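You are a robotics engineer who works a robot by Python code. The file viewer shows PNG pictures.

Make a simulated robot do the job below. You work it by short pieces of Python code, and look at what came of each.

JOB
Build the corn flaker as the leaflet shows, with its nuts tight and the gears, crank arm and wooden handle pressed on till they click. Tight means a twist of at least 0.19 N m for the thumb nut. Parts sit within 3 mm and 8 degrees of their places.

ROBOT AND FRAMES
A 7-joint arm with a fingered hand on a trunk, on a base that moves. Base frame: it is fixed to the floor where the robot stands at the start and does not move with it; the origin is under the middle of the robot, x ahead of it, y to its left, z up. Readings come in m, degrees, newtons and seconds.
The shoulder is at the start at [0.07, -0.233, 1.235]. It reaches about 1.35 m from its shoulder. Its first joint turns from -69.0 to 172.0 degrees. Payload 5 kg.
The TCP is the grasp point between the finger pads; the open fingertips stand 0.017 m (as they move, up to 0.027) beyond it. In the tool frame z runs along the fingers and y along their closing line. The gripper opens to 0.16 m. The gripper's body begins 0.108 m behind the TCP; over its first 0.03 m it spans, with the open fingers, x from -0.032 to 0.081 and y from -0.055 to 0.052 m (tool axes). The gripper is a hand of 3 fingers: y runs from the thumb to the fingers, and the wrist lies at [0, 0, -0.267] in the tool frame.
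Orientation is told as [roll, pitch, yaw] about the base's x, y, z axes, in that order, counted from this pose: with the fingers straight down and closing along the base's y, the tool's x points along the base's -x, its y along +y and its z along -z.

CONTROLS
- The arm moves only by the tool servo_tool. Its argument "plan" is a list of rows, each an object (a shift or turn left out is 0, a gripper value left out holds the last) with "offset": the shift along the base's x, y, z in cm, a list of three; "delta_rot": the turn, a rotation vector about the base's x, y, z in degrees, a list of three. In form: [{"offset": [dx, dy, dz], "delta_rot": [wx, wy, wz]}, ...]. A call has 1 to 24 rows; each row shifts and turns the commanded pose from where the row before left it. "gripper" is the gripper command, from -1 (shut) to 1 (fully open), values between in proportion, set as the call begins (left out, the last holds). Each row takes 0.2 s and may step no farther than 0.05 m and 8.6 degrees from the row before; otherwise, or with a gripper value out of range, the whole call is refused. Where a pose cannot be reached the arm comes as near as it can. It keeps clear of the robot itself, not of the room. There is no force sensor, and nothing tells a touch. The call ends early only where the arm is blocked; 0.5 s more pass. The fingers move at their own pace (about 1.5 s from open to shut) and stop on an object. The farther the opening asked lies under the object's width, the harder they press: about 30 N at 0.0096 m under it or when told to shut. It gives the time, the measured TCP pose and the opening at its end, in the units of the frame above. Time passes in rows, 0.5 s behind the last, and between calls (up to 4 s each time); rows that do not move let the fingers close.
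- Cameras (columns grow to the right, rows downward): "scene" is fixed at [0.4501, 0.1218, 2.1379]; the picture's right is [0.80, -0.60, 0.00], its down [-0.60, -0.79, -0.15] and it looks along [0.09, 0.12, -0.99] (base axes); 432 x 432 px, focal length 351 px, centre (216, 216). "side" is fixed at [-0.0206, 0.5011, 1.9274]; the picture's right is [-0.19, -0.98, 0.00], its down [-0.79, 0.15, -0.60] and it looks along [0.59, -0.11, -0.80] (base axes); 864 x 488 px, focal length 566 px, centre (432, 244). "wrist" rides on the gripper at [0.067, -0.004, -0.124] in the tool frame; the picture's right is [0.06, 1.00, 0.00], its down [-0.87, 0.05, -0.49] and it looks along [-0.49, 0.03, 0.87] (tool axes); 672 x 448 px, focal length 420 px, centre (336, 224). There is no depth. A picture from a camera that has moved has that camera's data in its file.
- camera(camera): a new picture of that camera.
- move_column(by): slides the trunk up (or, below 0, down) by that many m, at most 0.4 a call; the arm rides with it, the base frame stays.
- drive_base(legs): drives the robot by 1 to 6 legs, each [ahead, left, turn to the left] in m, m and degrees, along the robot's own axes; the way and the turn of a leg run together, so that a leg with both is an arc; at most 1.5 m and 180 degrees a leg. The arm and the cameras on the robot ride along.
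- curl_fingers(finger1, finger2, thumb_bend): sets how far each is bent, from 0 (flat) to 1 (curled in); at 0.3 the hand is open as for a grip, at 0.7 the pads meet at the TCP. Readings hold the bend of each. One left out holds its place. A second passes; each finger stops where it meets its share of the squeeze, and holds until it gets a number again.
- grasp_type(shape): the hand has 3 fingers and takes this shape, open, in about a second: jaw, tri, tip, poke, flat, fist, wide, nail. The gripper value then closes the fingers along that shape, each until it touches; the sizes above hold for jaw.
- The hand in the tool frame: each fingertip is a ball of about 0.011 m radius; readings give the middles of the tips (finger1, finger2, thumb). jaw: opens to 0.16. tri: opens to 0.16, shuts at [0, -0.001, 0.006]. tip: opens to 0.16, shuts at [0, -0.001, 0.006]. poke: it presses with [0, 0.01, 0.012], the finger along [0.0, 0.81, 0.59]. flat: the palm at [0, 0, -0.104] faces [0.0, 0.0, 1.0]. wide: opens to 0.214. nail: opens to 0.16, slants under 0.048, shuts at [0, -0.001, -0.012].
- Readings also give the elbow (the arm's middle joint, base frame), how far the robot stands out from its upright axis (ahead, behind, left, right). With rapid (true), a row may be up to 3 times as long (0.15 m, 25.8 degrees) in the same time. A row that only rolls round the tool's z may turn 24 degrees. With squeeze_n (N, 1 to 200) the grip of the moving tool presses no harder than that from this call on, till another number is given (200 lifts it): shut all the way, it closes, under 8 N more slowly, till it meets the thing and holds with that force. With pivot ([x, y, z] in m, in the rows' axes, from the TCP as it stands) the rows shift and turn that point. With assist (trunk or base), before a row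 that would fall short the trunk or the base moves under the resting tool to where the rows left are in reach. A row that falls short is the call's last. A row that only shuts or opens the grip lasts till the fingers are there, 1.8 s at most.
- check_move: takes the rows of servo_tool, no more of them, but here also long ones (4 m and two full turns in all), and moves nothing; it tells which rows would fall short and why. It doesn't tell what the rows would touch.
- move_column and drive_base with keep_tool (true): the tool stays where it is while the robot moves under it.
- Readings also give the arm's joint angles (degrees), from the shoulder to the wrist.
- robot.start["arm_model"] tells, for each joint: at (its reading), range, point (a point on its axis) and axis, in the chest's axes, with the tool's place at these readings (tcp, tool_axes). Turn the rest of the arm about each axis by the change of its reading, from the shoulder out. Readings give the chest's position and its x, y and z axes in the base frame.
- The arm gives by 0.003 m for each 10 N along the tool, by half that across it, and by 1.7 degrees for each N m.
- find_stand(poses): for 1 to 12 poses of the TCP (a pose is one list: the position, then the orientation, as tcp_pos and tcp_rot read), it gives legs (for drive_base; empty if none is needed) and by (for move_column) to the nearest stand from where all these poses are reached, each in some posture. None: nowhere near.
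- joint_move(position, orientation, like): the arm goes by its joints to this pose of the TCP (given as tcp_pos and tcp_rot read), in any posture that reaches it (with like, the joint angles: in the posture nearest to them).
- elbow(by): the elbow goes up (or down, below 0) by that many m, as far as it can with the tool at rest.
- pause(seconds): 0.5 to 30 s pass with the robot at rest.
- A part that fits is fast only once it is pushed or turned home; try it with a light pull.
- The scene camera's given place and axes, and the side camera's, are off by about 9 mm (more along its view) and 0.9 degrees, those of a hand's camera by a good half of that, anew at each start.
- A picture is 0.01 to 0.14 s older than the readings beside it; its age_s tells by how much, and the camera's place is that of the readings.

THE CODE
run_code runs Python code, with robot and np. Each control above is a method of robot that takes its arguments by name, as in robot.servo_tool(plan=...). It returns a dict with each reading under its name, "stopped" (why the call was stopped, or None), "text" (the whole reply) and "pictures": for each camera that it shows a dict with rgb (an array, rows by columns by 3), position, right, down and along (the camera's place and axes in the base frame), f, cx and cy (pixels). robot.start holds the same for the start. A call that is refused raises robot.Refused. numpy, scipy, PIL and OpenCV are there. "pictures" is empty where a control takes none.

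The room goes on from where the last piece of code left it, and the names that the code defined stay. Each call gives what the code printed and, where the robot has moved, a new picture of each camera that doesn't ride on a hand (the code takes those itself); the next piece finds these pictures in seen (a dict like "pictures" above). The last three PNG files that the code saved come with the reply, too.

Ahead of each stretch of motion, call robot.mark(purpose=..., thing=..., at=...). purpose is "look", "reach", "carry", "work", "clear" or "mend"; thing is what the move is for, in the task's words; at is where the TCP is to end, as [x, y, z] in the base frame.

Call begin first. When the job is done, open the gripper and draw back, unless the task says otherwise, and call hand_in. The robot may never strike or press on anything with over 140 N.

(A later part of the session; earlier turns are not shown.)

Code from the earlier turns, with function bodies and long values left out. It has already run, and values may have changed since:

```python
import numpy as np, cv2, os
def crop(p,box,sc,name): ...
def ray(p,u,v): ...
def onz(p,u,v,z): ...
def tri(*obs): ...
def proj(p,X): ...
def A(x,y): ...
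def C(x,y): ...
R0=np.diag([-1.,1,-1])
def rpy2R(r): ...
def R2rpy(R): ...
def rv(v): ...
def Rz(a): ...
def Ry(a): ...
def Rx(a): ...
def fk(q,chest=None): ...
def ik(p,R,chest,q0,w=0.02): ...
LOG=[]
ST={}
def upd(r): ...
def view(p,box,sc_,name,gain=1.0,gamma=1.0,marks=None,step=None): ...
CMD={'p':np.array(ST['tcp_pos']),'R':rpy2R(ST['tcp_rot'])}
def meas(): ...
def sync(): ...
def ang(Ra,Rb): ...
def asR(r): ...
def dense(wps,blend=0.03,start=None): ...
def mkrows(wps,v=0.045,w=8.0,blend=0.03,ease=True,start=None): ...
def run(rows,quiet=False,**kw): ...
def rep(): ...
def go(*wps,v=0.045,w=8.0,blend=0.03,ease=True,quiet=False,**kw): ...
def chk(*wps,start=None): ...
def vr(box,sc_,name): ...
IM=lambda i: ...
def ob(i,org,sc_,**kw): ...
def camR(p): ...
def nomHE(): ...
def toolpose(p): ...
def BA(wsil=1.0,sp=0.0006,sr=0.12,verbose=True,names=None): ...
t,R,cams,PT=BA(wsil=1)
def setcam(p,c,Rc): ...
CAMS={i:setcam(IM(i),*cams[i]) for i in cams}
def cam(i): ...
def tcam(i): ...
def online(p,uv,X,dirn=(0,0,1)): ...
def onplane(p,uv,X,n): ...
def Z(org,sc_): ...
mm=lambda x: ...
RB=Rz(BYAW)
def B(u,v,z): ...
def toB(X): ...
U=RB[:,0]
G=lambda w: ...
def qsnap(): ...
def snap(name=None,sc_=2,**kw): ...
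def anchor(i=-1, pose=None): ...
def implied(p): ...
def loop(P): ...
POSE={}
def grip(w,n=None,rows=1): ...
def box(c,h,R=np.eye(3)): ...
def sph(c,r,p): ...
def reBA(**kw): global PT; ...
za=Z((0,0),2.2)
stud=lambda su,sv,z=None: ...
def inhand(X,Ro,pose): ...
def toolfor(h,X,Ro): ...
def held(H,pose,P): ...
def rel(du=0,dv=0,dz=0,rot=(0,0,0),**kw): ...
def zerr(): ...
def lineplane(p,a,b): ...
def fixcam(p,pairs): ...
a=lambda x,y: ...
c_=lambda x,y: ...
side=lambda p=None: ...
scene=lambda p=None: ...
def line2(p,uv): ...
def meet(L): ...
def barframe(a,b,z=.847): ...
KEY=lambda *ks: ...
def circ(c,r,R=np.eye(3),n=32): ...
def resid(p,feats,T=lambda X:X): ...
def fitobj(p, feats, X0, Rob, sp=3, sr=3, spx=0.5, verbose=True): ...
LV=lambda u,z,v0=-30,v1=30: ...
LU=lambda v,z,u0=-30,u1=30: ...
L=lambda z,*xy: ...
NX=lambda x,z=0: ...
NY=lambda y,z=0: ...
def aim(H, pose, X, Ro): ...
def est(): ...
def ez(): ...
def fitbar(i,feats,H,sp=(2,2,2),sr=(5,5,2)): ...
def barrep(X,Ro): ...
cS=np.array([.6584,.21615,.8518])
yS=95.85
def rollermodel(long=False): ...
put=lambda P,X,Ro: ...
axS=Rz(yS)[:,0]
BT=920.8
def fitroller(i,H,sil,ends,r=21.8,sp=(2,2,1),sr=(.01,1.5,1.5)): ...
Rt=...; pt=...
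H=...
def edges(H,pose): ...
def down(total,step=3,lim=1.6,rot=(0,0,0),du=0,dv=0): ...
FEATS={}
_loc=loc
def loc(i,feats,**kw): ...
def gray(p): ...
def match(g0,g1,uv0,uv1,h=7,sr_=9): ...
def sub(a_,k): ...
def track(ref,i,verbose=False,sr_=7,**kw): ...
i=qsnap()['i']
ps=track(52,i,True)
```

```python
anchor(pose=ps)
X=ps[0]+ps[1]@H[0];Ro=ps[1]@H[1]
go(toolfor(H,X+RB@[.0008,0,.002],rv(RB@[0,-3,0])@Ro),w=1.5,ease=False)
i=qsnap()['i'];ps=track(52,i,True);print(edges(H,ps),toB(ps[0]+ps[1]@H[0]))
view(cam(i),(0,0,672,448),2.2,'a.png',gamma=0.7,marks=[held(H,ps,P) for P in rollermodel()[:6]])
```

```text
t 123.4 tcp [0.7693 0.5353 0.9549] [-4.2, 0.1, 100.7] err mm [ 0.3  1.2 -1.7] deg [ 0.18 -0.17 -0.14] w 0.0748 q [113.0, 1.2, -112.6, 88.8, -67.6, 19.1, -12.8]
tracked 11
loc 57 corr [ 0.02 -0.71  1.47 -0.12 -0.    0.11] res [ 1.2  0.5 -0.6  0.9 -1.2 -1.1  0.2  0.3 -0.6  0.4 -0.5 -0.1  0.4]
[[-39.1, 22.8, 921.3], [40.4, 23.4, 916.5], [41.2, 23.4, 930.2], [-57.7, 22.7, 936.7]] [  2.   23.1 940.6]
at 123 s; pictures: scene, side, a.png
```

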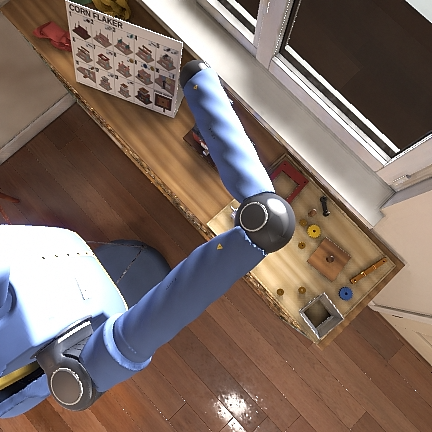

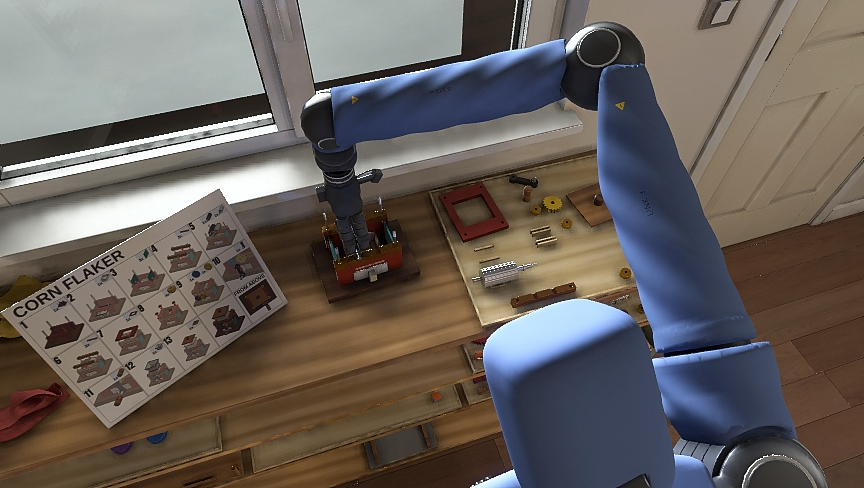

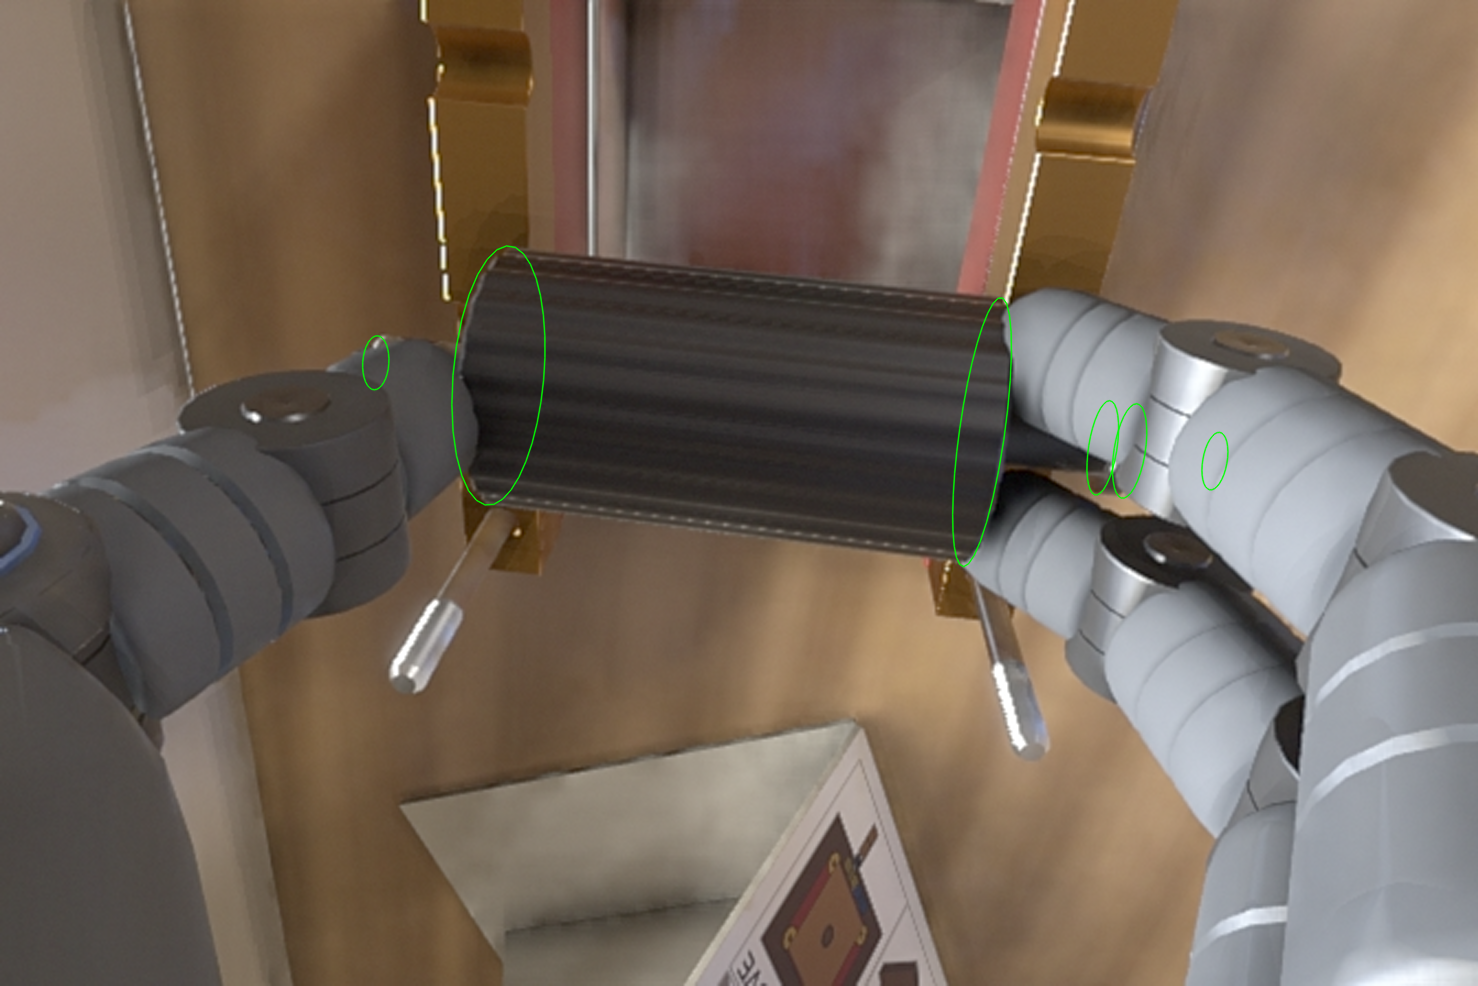

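```python
anchor(pose=ps)
ok=down(4,4)
if ok: ok=down(9.5,5,du=-0.5)
i=qsnap()['i'];ps=track(57,i,True);print(edges(H,ps),toB(ps[0]+ps[1]@H[0]),[toB(ps[0]+ps[1]@t_) for t_ in np.array(ST['fingertips'])])
view(cam(i),(0,0,672,448),2.2,'a.png',gamma=0.7,marks=[held(H,ps,P) for P in rollermodel()[:6]])
```

```text
down 4.0 lag 0.3
  down 4.8 lag 1.6
tracked 11
loc 62 corr [-0.51  0.59  0.31 -0.09  0.04  0.07] res [ 1.4  0.5 -0.7  1.  -1.  -0.8  0.1  0.3 -0.8  0.5 -0.5  0.   0.5]
[[-39.4, 22.2, 913.3], [40.0, 22.8, 908.4], [40.9, 22.8, 922.2], [-58.0, 22.1, 928.7]] [  1.6  22.5 932.6] [array([-46.1,   6.5, 938.6]), array([-46.5,  37.3, 938.5]), array([ 51.2,  22.7, 948.7])]
at 125 s; pictures: scene, side, a.png
```

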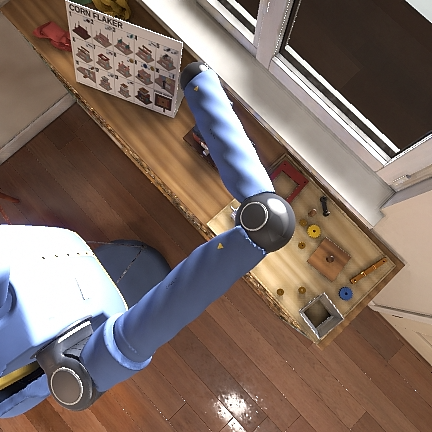

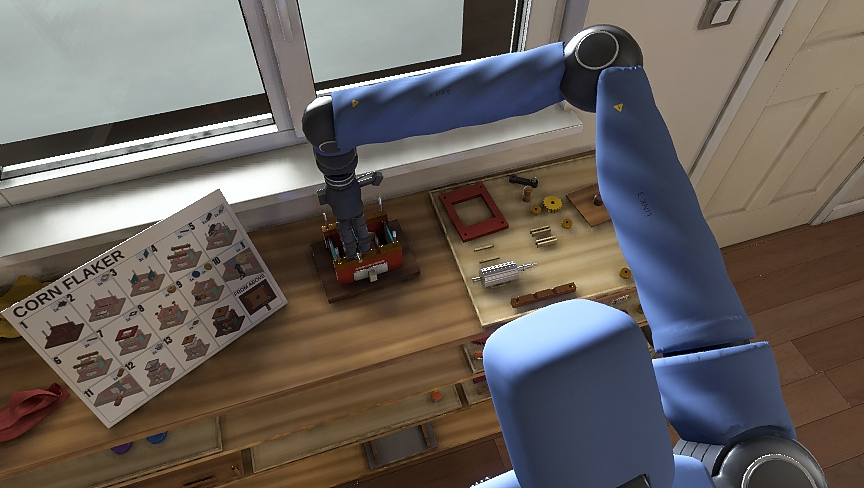

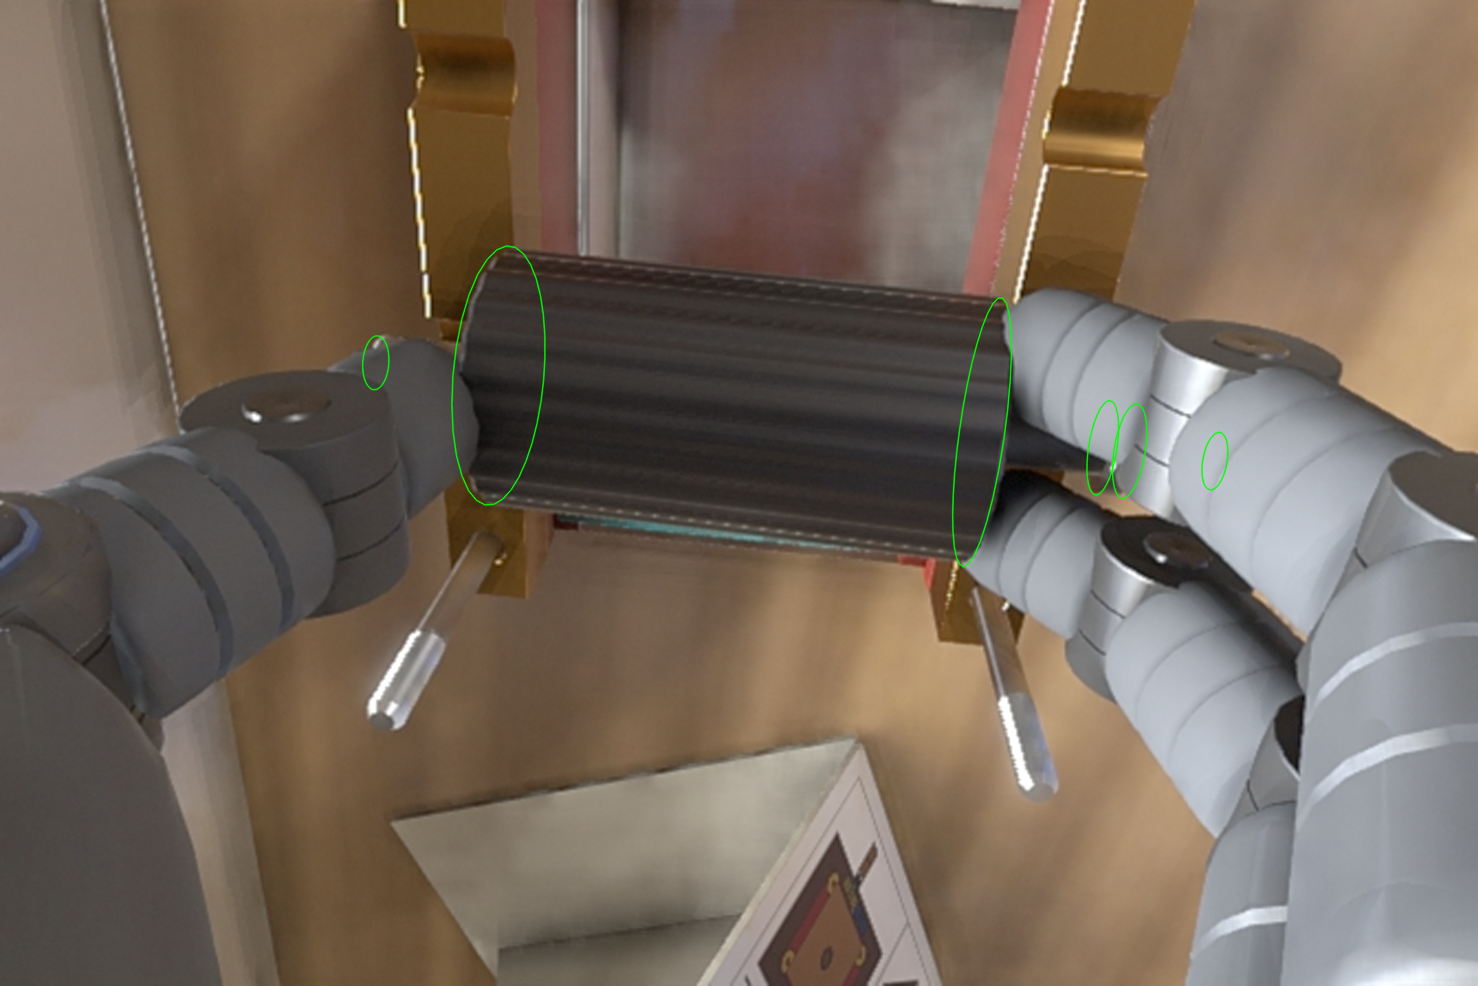

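```python
anchor(pose=ps)
rel(-1.2,0.4,-5.8,v=0.003,ease=False)
i=qsnap()['i'];ps=track(62,i,True);print(edges(H,ps),toB(ps[0]+ps[1]@H[0]),[toB(ps[0]+ps[1]@t_) for t_ in np.array(ST['fingertips'])])
robot.mark(purpose='clear',thing='dark roller',at=B(0,23,1000).tolist())
grip(.086)
i=qsnap()['i'];ps=track(62,i,True)
view(cam(i),(0,0,672,448),2.2,'a.png',gamma=0.7,marks=put(rollermodel()[:6],B(0,23,BT),RB))
```

```text
t 125.3 tcp [0.7672 0.5327 0.9413] [-4.0, 0.1, 100.5] err mm [-0.9 -0.8 -1.3] deg [ 0.06  0.11 -0.28] w 0.0748 q [112.0, 1.3, -112.8, 89.2, -67.2, 18.0, -12.4]
tracked 11
loc 63 corr [-0.52  0.2   0.63 -0.05  0.    0.19] res [ 1.   1.  -0.5  0.9 -1.5 -0.8  0.1  0.3 -0.9  0.3 -0.7  0.1  0.7]
[[-41.4, 22.3, 908.0], [38.0, 22.8, 903.0], [38.9, 22.8, 916.8], [-60.0, 22.2, 923.4]] [ -0.3  22.5 927.3] [array([-48. ,   6.6, 933.3]), array([-48.5,  37.4, 933.2]), array([ 49.2,  22.8, 943.3])]
t 126.6 tcp [0.7675 0.5343 0.9423] [-3.9, 0.1, 100.7] err mm [-0.6  0.8 -0.3] deg [ 0.04  0.21 -0.08] w 0.0869 q [112.0, 1.2, -112.8, 89.0, -67.3, 18.3, -12.7]
tips [[14.6, 54.5, 6.4], [-15.0, 55.3, 6.4], [0.3, -55.1, 4.2]] [0.48, 0.48, 0.49]
tracked 11
loc 64 corr [-0.19 -0.2   0.46 -0.07  0.02  0.1 ] res [ 1.   0.9 -0.6  0.8 -1.7 -0.9  0.1  0.3 -0.8  0.3 -0.6  0.1  0.6]
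at 127 s; pictures: scene, side, a.png
```

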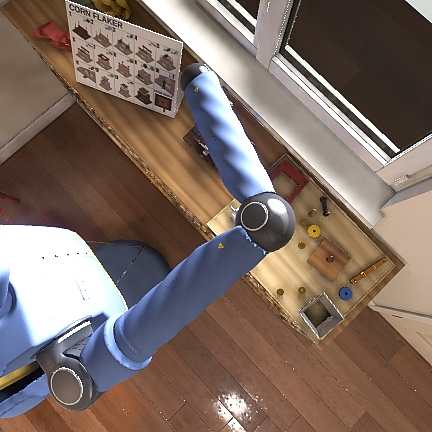

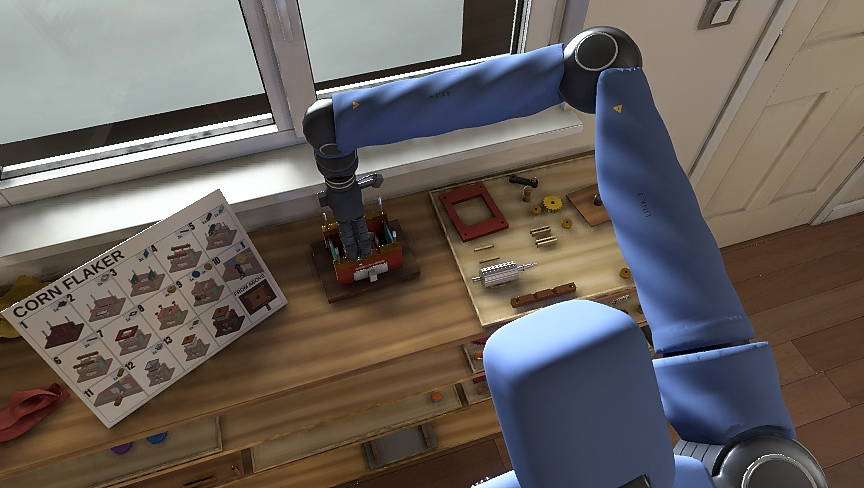

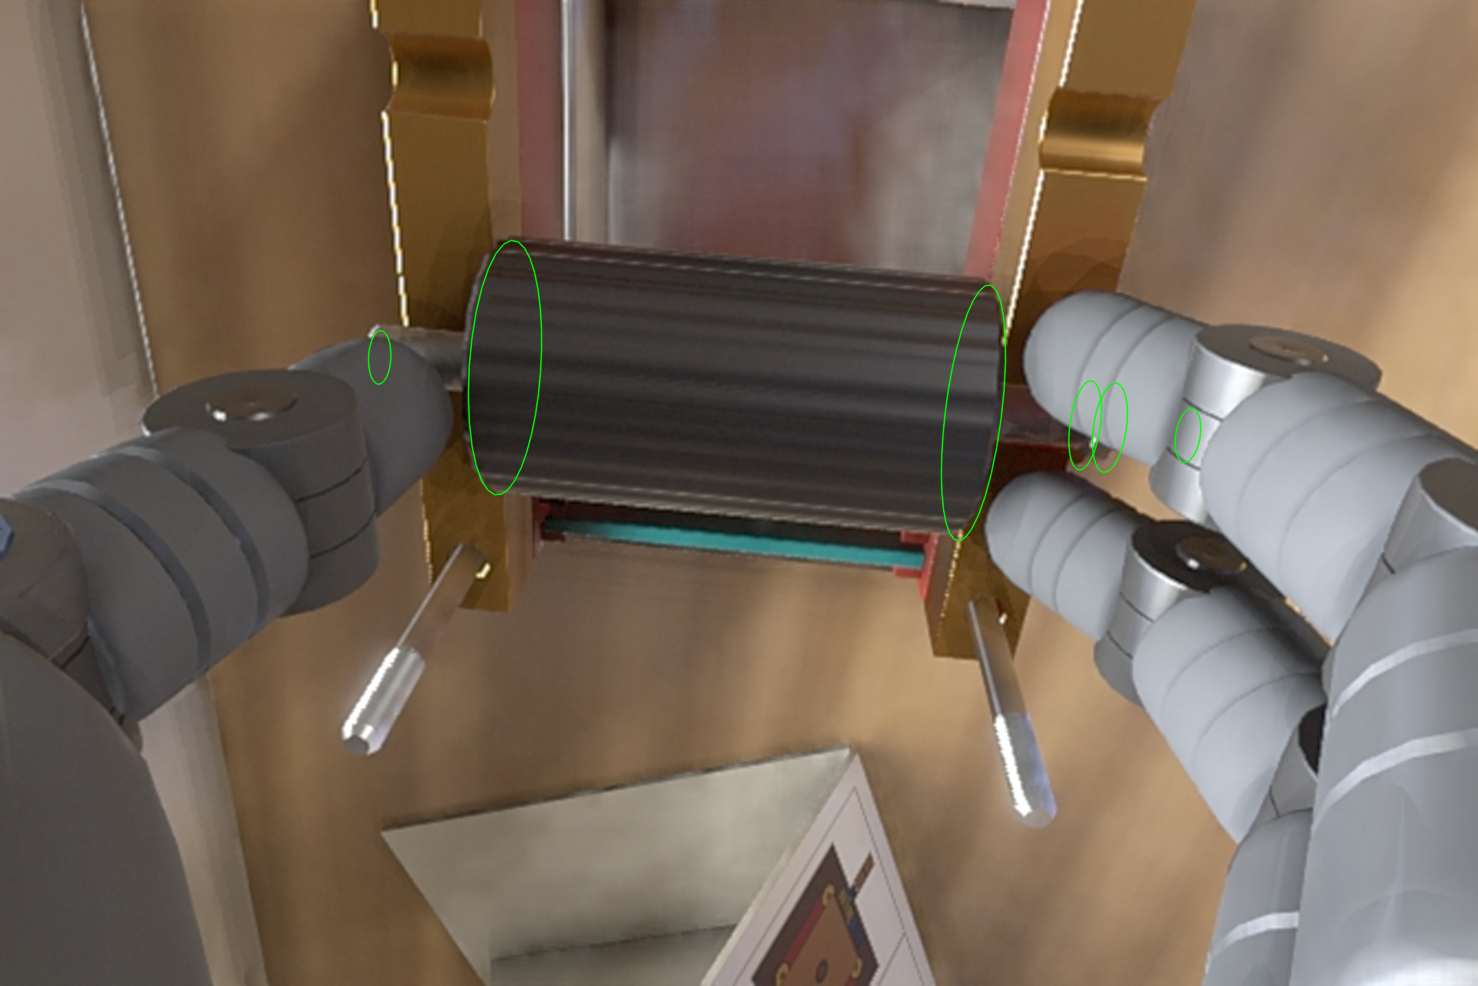

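```python
anchor(pose=ps)
c=CMD['p'].copy();Rc=CMD['R'].copy()
RgS=Rz(yS+90)@Rx(-1.7)@R0;gS=cS+[0,0,.0203]
go((c+[0,0,.055],Rc),(c+[-.01,-.04,.07],Rc),quiet=True,ease=False,blend=0.015,gripper=G(.091))
robot.mark(purpose='reach',thing='silver roller',at=gS.tolist())
go((gS+[0.01,.04,.10],Rz(-20)@RgS),(gS+[0,0,.03],RgS))
i=snap()
view(cam(i),(0,0,672,448),2.2,'a.png',gamma=0.8,marks=put(rollermodel(1),cS,Rz(yS))+KEY('barF_l','barF_r'))
view(side(),(315,205,405,295),10,'b.png',gamma=0.6)
```

```text
t 130.5 tcp [0.659  0.2164 0.8995] [-2.0, -0.1, -174.0] err mm [ 0.6  0.3 -2.1] deg [0.29 0.13 0.15] w 0.091 q [118.4, 31.9, -125.1, 119.7, -60.2, 11.9, -102.4]
snap 65 pose [658.5 217.7 899.8] [  -1.97   -0.11 -173.98] vs cmd [ 0.1  1.5 -1.8] [0.26 0.14 0.17]
at 130 s; pictures: scene, side, a.png, b.png
```

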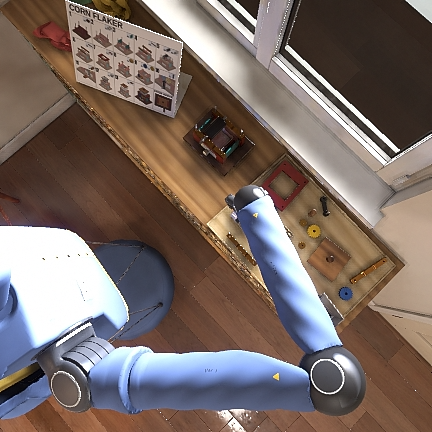

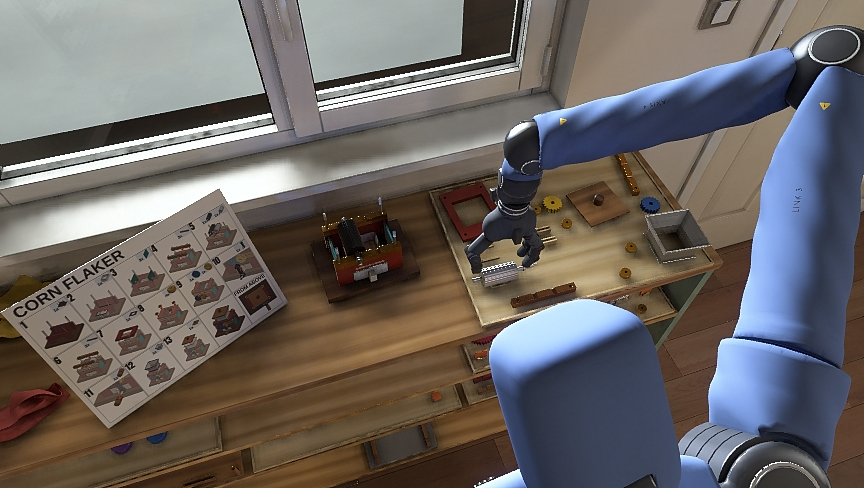

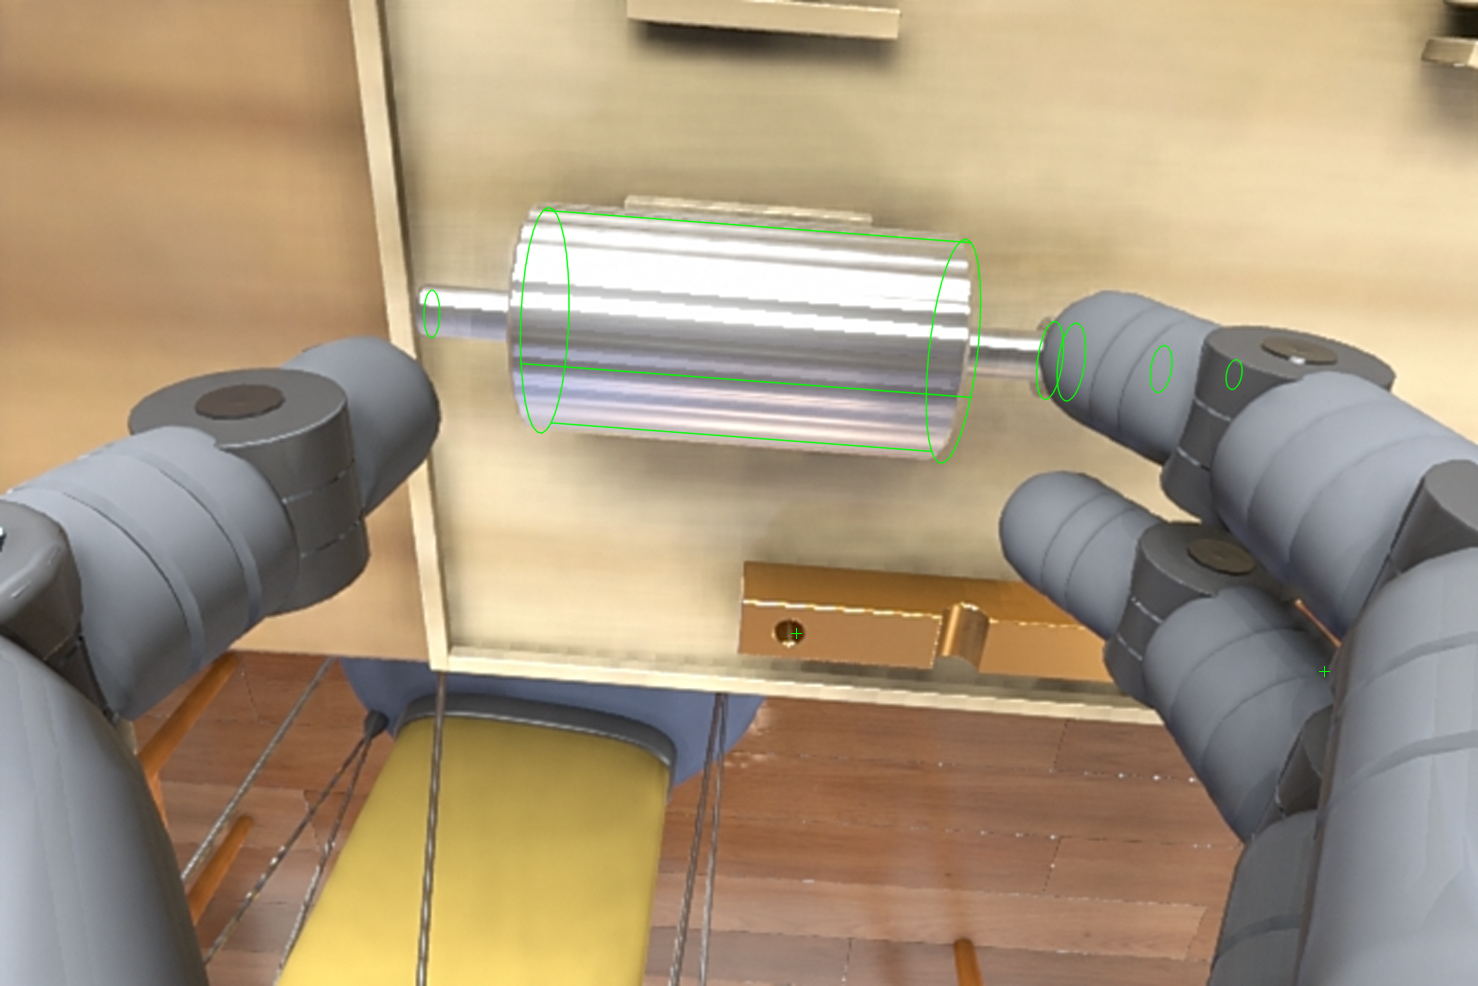

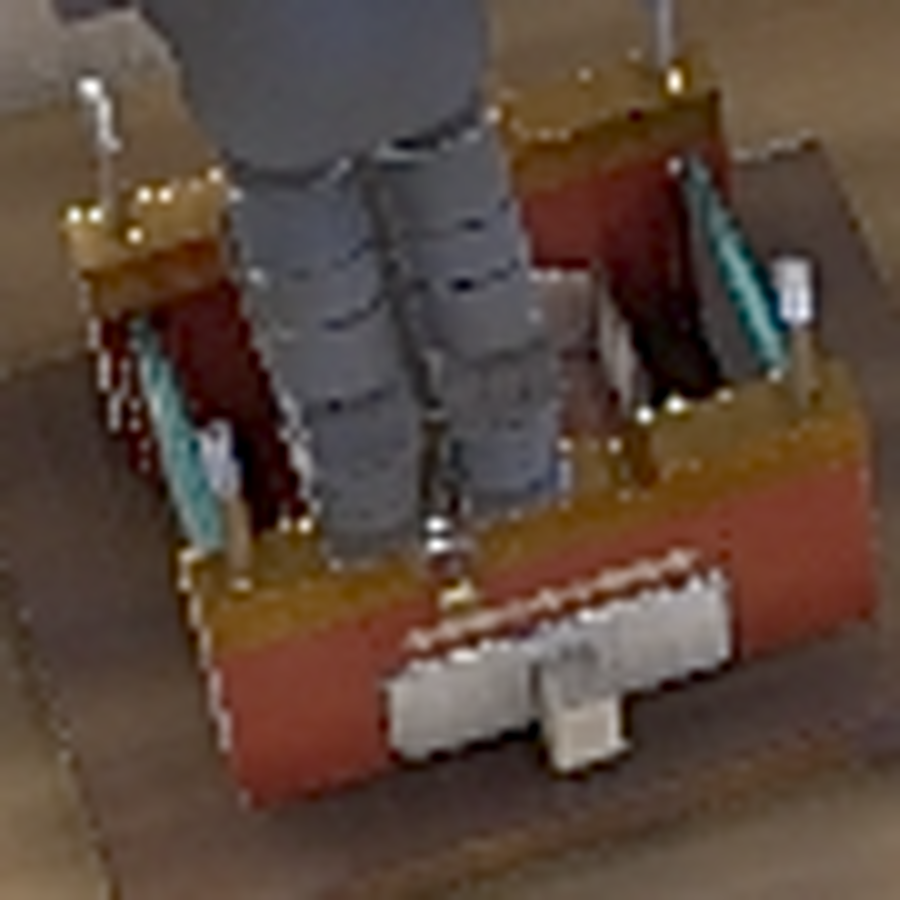

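```python
pt,Rt=loc(65,[(PT['barF_l'],za(789,633)),([cS,cS+axS*.03],L(za,(460,313),(1005,353))),(cS+axS*.0624,za(422,311))],sp=1.0)
anchor(pose=(pt,Rt))
go((gS,RgS),v=0.015)
grip(0,35,rows=2)
i=snap()
view(cam(i),(0,0,672,448),2.2,'b.png',gamma=0.8)
ps=track(65,i,True);iS=i
H=inhand(cS,Rz(yS),ps);print(mm(H[0]))
anchor(pose=ps);c=CMD['p'].copy()
robot.mark(purpose='carry',thing='silver roller',at=toolfor(H,B(0.8,-23,921),RB)[0].tolist())
go((c+[0,0,.02],CMD['R']),v=0.007,ease=False,quiet=True)
tg=toolfor(H,B(0.8,-23.3,950),RB)
go((c+[0,.01,.125],Rz(-15)@CMD['R']),(tg[0]+[-0.01,-.06,.06],Rz(8)@tg[1]),(tg[0]+[0,0,.055],tg[1]),tg,blend=0.025)
i=snap()
view(cam(i),(0,0,672,448),2.2,'a.png',gamma=0.7,marks=[held(H,toolpose(LOG[i]),P) for P in rollermodel()[:2]])
```

```text
loc 65 corr [-0.7  -1.8  -0.61 -0.02 -0.06 -0.02] res [ 0.4 -0.6  0.2  0.6 -0.1 -0.2]
t 131.3 tcp [0.6591 0.2149 0.8718] [-1.9, -0.2, -174.1] err mm [ 0.7 -1.3  0.2] deg [0.18 0.22 0.05] w 0.091 q [116.1, 31.7, -125.8, 119.1, -59.5, 9.6, -102.7]
t 133.2 tcp [0.6594 0.2145 0.8716] [-1.9, -0.1, -174.1] err mm [ 1.  -1.7  0. ] deg [0.19 0.12 0.05] w 0.0744 q [116.1, 31.7, -125.8, 119.1, -59.5, 9.6, -102.7]
tips [[15.2, 49.2, 6.7], [-14.5, 48.3, 5.7], [-0.5, -49.0, 5.2]] [0.51, 0.51, 0.51]
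snap 66 pose [659.9 215.3 871.9] [  -1.89   -0.12 -174.09] vs cmd [ 1.5 -0.8  0.3] [0.18 0.14 0.06]
tracked 3
loc 66 corr [ 1.46  0.34  2.48 -0.12 -0.03 -0.58] res [ 0.7 -0.1  5.4 -0.5 -4.3]
[-2.9 -0.1 23.1]
t 138.3 tcp [0.7748 0.4851 0.9697] [-1.7, -0.3, 100.0] err mm [-1.8 -0.2 -3.4] deg [0.18 0.1  0.38] w 0.0744 q [114.2, 5.4, -113.5, 90.6, -67.9, 22.1, -14.9]
snap 67 pose [775.3 484.6 970.6] [-1.76 -0.28 99.98] vs cmd [-1.3 -0.7 -2.4] [0.17 0.04 0.37]
at 138 s; pictures: scene, side, b.png, a.png
```

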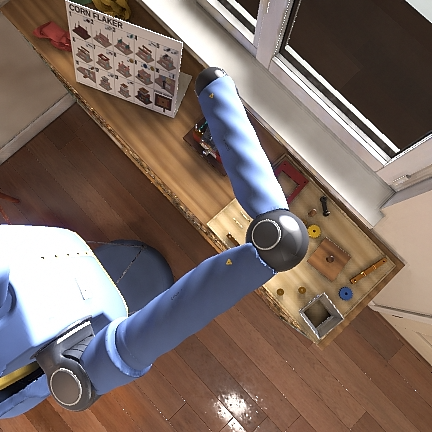

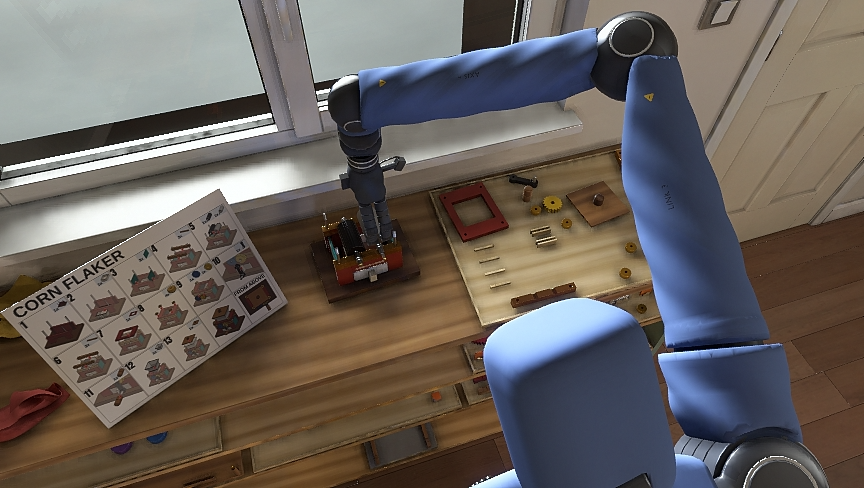

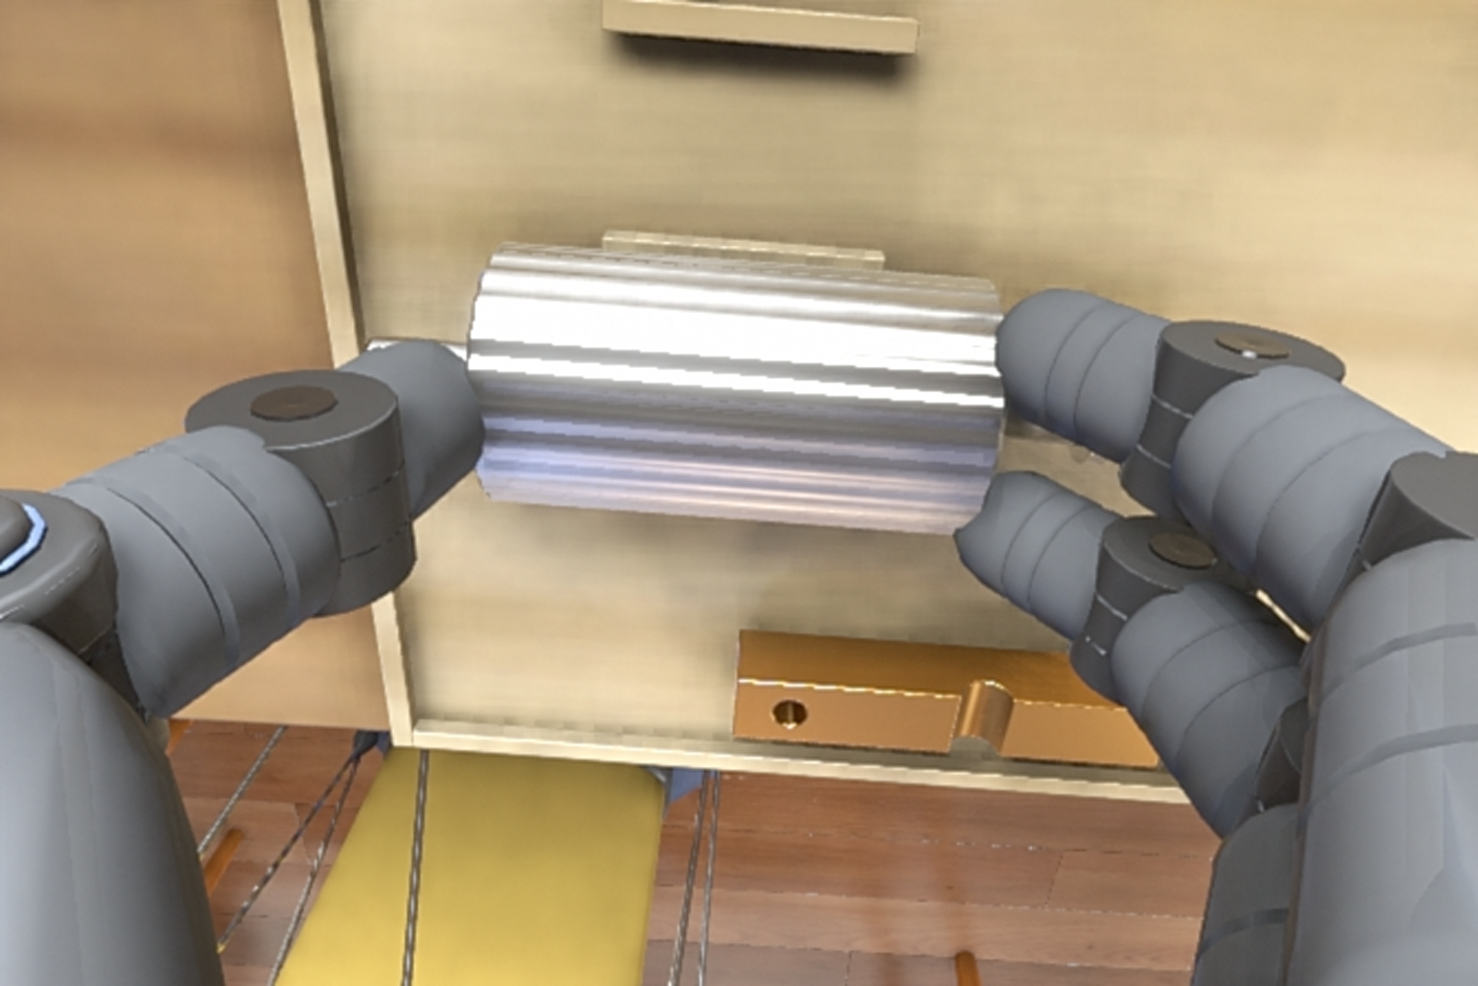

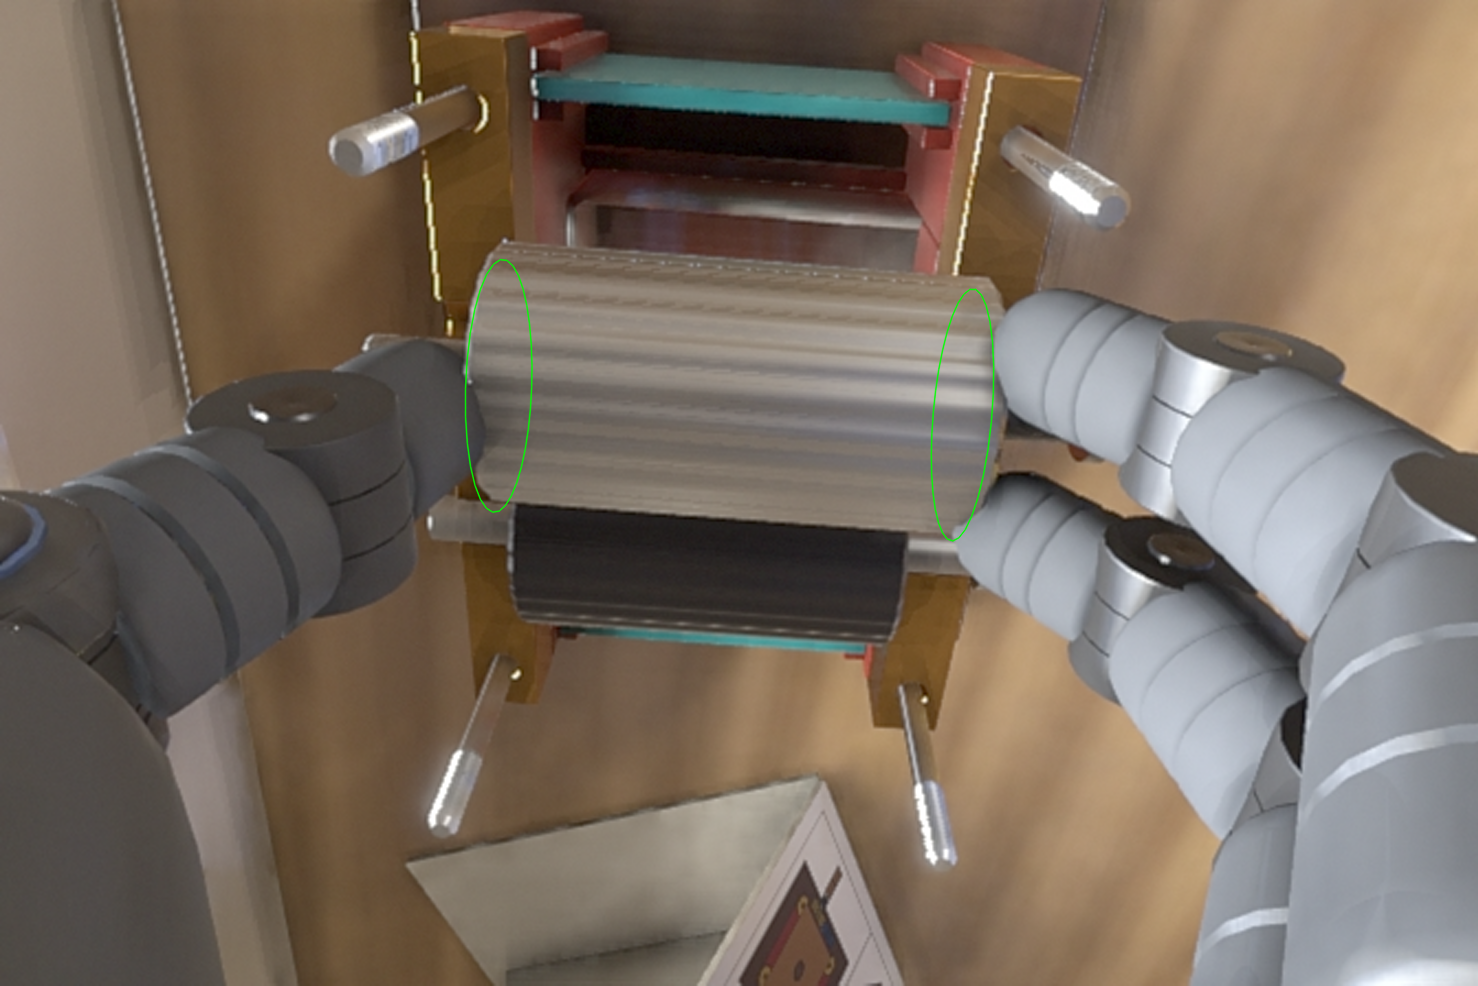

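```python
pt,Rt=loc(67,[(stud(1,1),za(441,826)),(stud(-1,1),za(940,858)),(stud(1,-1),za(348,154)),(stud(-1,-1),za(1112,209))])
H=fitroller(67,(np.array([-.0007,.0004,.021]),H[1]),[(za(*xy),21.5) for xy in[(560,245),(950,274),(560,506),(900,532)]]+[(za(400,335),4.6)],[(za(467,365),39.6,21.5),(za(1003,430),-39.6,21.5)],sp=(2,2,1.5),sr=(.01,1,1.5))
print(edges(H,(pt,Rt)))
print('bars',[toB(onz(cam(67),*za(*xy),BT/1000)) for xy in[(504,45),(513,230),(991,76),(957,270),(414,45),(438,295),(1076,90),(1040,280)]])
print('dark', [toB(online(cam(67),za(*xy),B(0,23,BT+21.5),U)[0]) for xy in[(512,590),(903,600)]])
view(cam(67),(150,0,530,300),4,'a.png',gamma=0.6,marks=[held(H,POSE[67],P) for P in rollermodel()[:6]]+put(rollermodel()[:2],B(0.8,23,BT),RB))
```

```text
loc 67 corr [-1.14  0.4   0.32  0.34  0.15  0.23] res [ 0.7  0.1  0.2  1.   0.1 -0.4 -0.7 -0. ]
corr [-0.52 -1.35  0.95 -0.    0.33 -0.84] res [0.04 0.32 0.3  0.21 0.26 0.16 0.14]
axis at bars [[-52.7, -26.3, 951.3], [-2.8, -26.5, 950.9], [47.2, -26.7, 950.5]]
[[-42.7, -26.1, 929.4], [36.9, -26.4, 928.8], [37.0, -26.6, 942.6], [-62.1, -26.2, 943.8]]
bars [array([ 41.3, -74.3, 920.8]), array([ 41.6, -42.7, 920.8]), array([-42.3, -75.1, 920.8]), array([-42.7, -41.3, 920.8]), array([ 56.8, -73.2, 920.8]), array([ 57.1, -29. , 920.8]), array([-57.3, -73.9, 920.8]), array([-58.7, -40.5, 920.8])]
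dark [array([ 40.2,  23. , 942.3]), array([-39.5,  23. , 942.3])]
at 138 s; pictures: a.png
```

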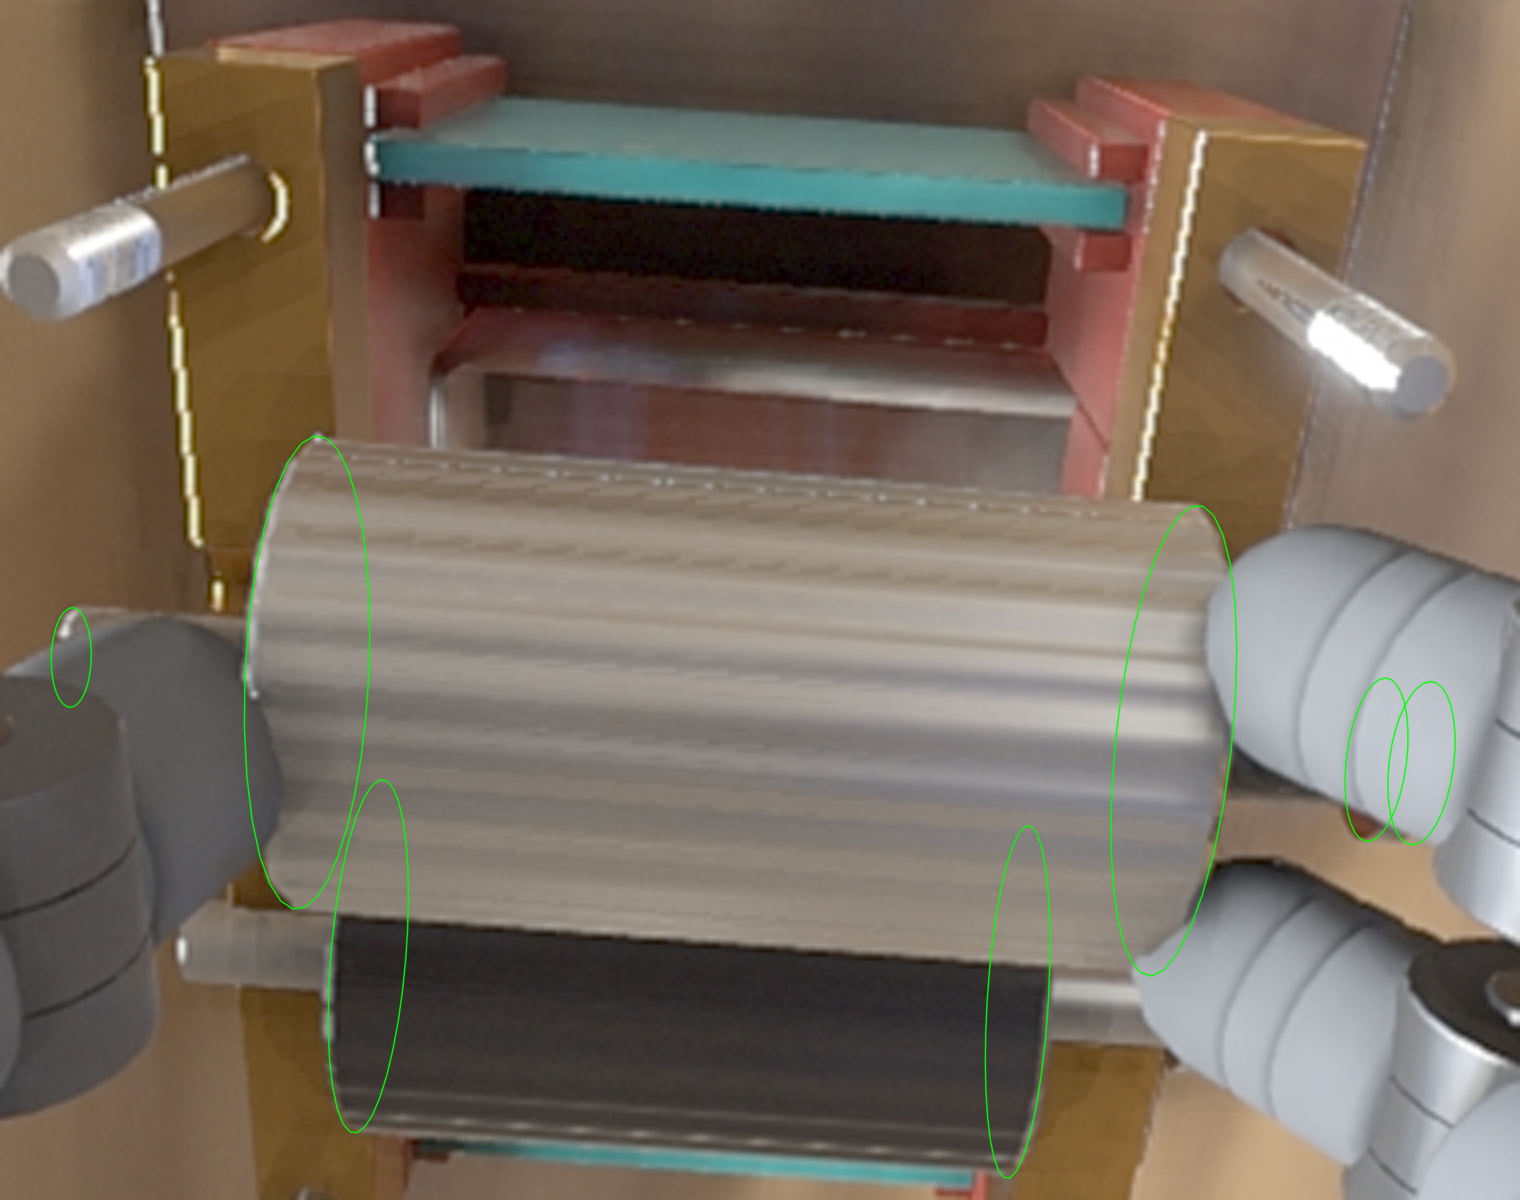

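```python
def align(ref,H,X,Ro,tol=(0.5,0.6,1.0),rtol=0.45,n=4,first=None,gain=1.0):
    ps=first or POSE[ref];last=ref
    for k in range(n+1):
        d,w=aim(H,ps,X,Ro);print('  off',np.round(d,2),np.round(w,2))
        if (np.abs(d)<=np.array(tol)).all() and np.abs(w).max()<=rtol or k==n: break
        d=d*gain*(np.abs(d)>np.array(tol)*0.5);w=w*(np.abs(w)>rtol*0.6)
        rel(*d,rot=w,quiet=True,v=0.006,w=2.5,ease=False)
        i=qsnap()['i'];ps=track(last if k==0 else last,i);last=i
    anchor(pose=ps);return last,ps
anchor(pose=(pt,Rt))
ref,ps=align(67,H,B(0.1,-23.2,945),RB)
view(cam(ref),(0,0,672,448),2.2,'a.png',gamma=0.7,marks=[held(H,ps,P) for P in rollermodel()[:2]]+[stud(a_,b_) for a_ in(-1,1) for b_ in(-1,1)])
```

```text
off [ 2.7   3.46 -5.91] [-0.54 -0.43  0.24]
  off [-0.37 -0.55 -0.8 ] [ 0.23 -0.2   0.24]
at 140 s; pictures: scene, side, a.png
```

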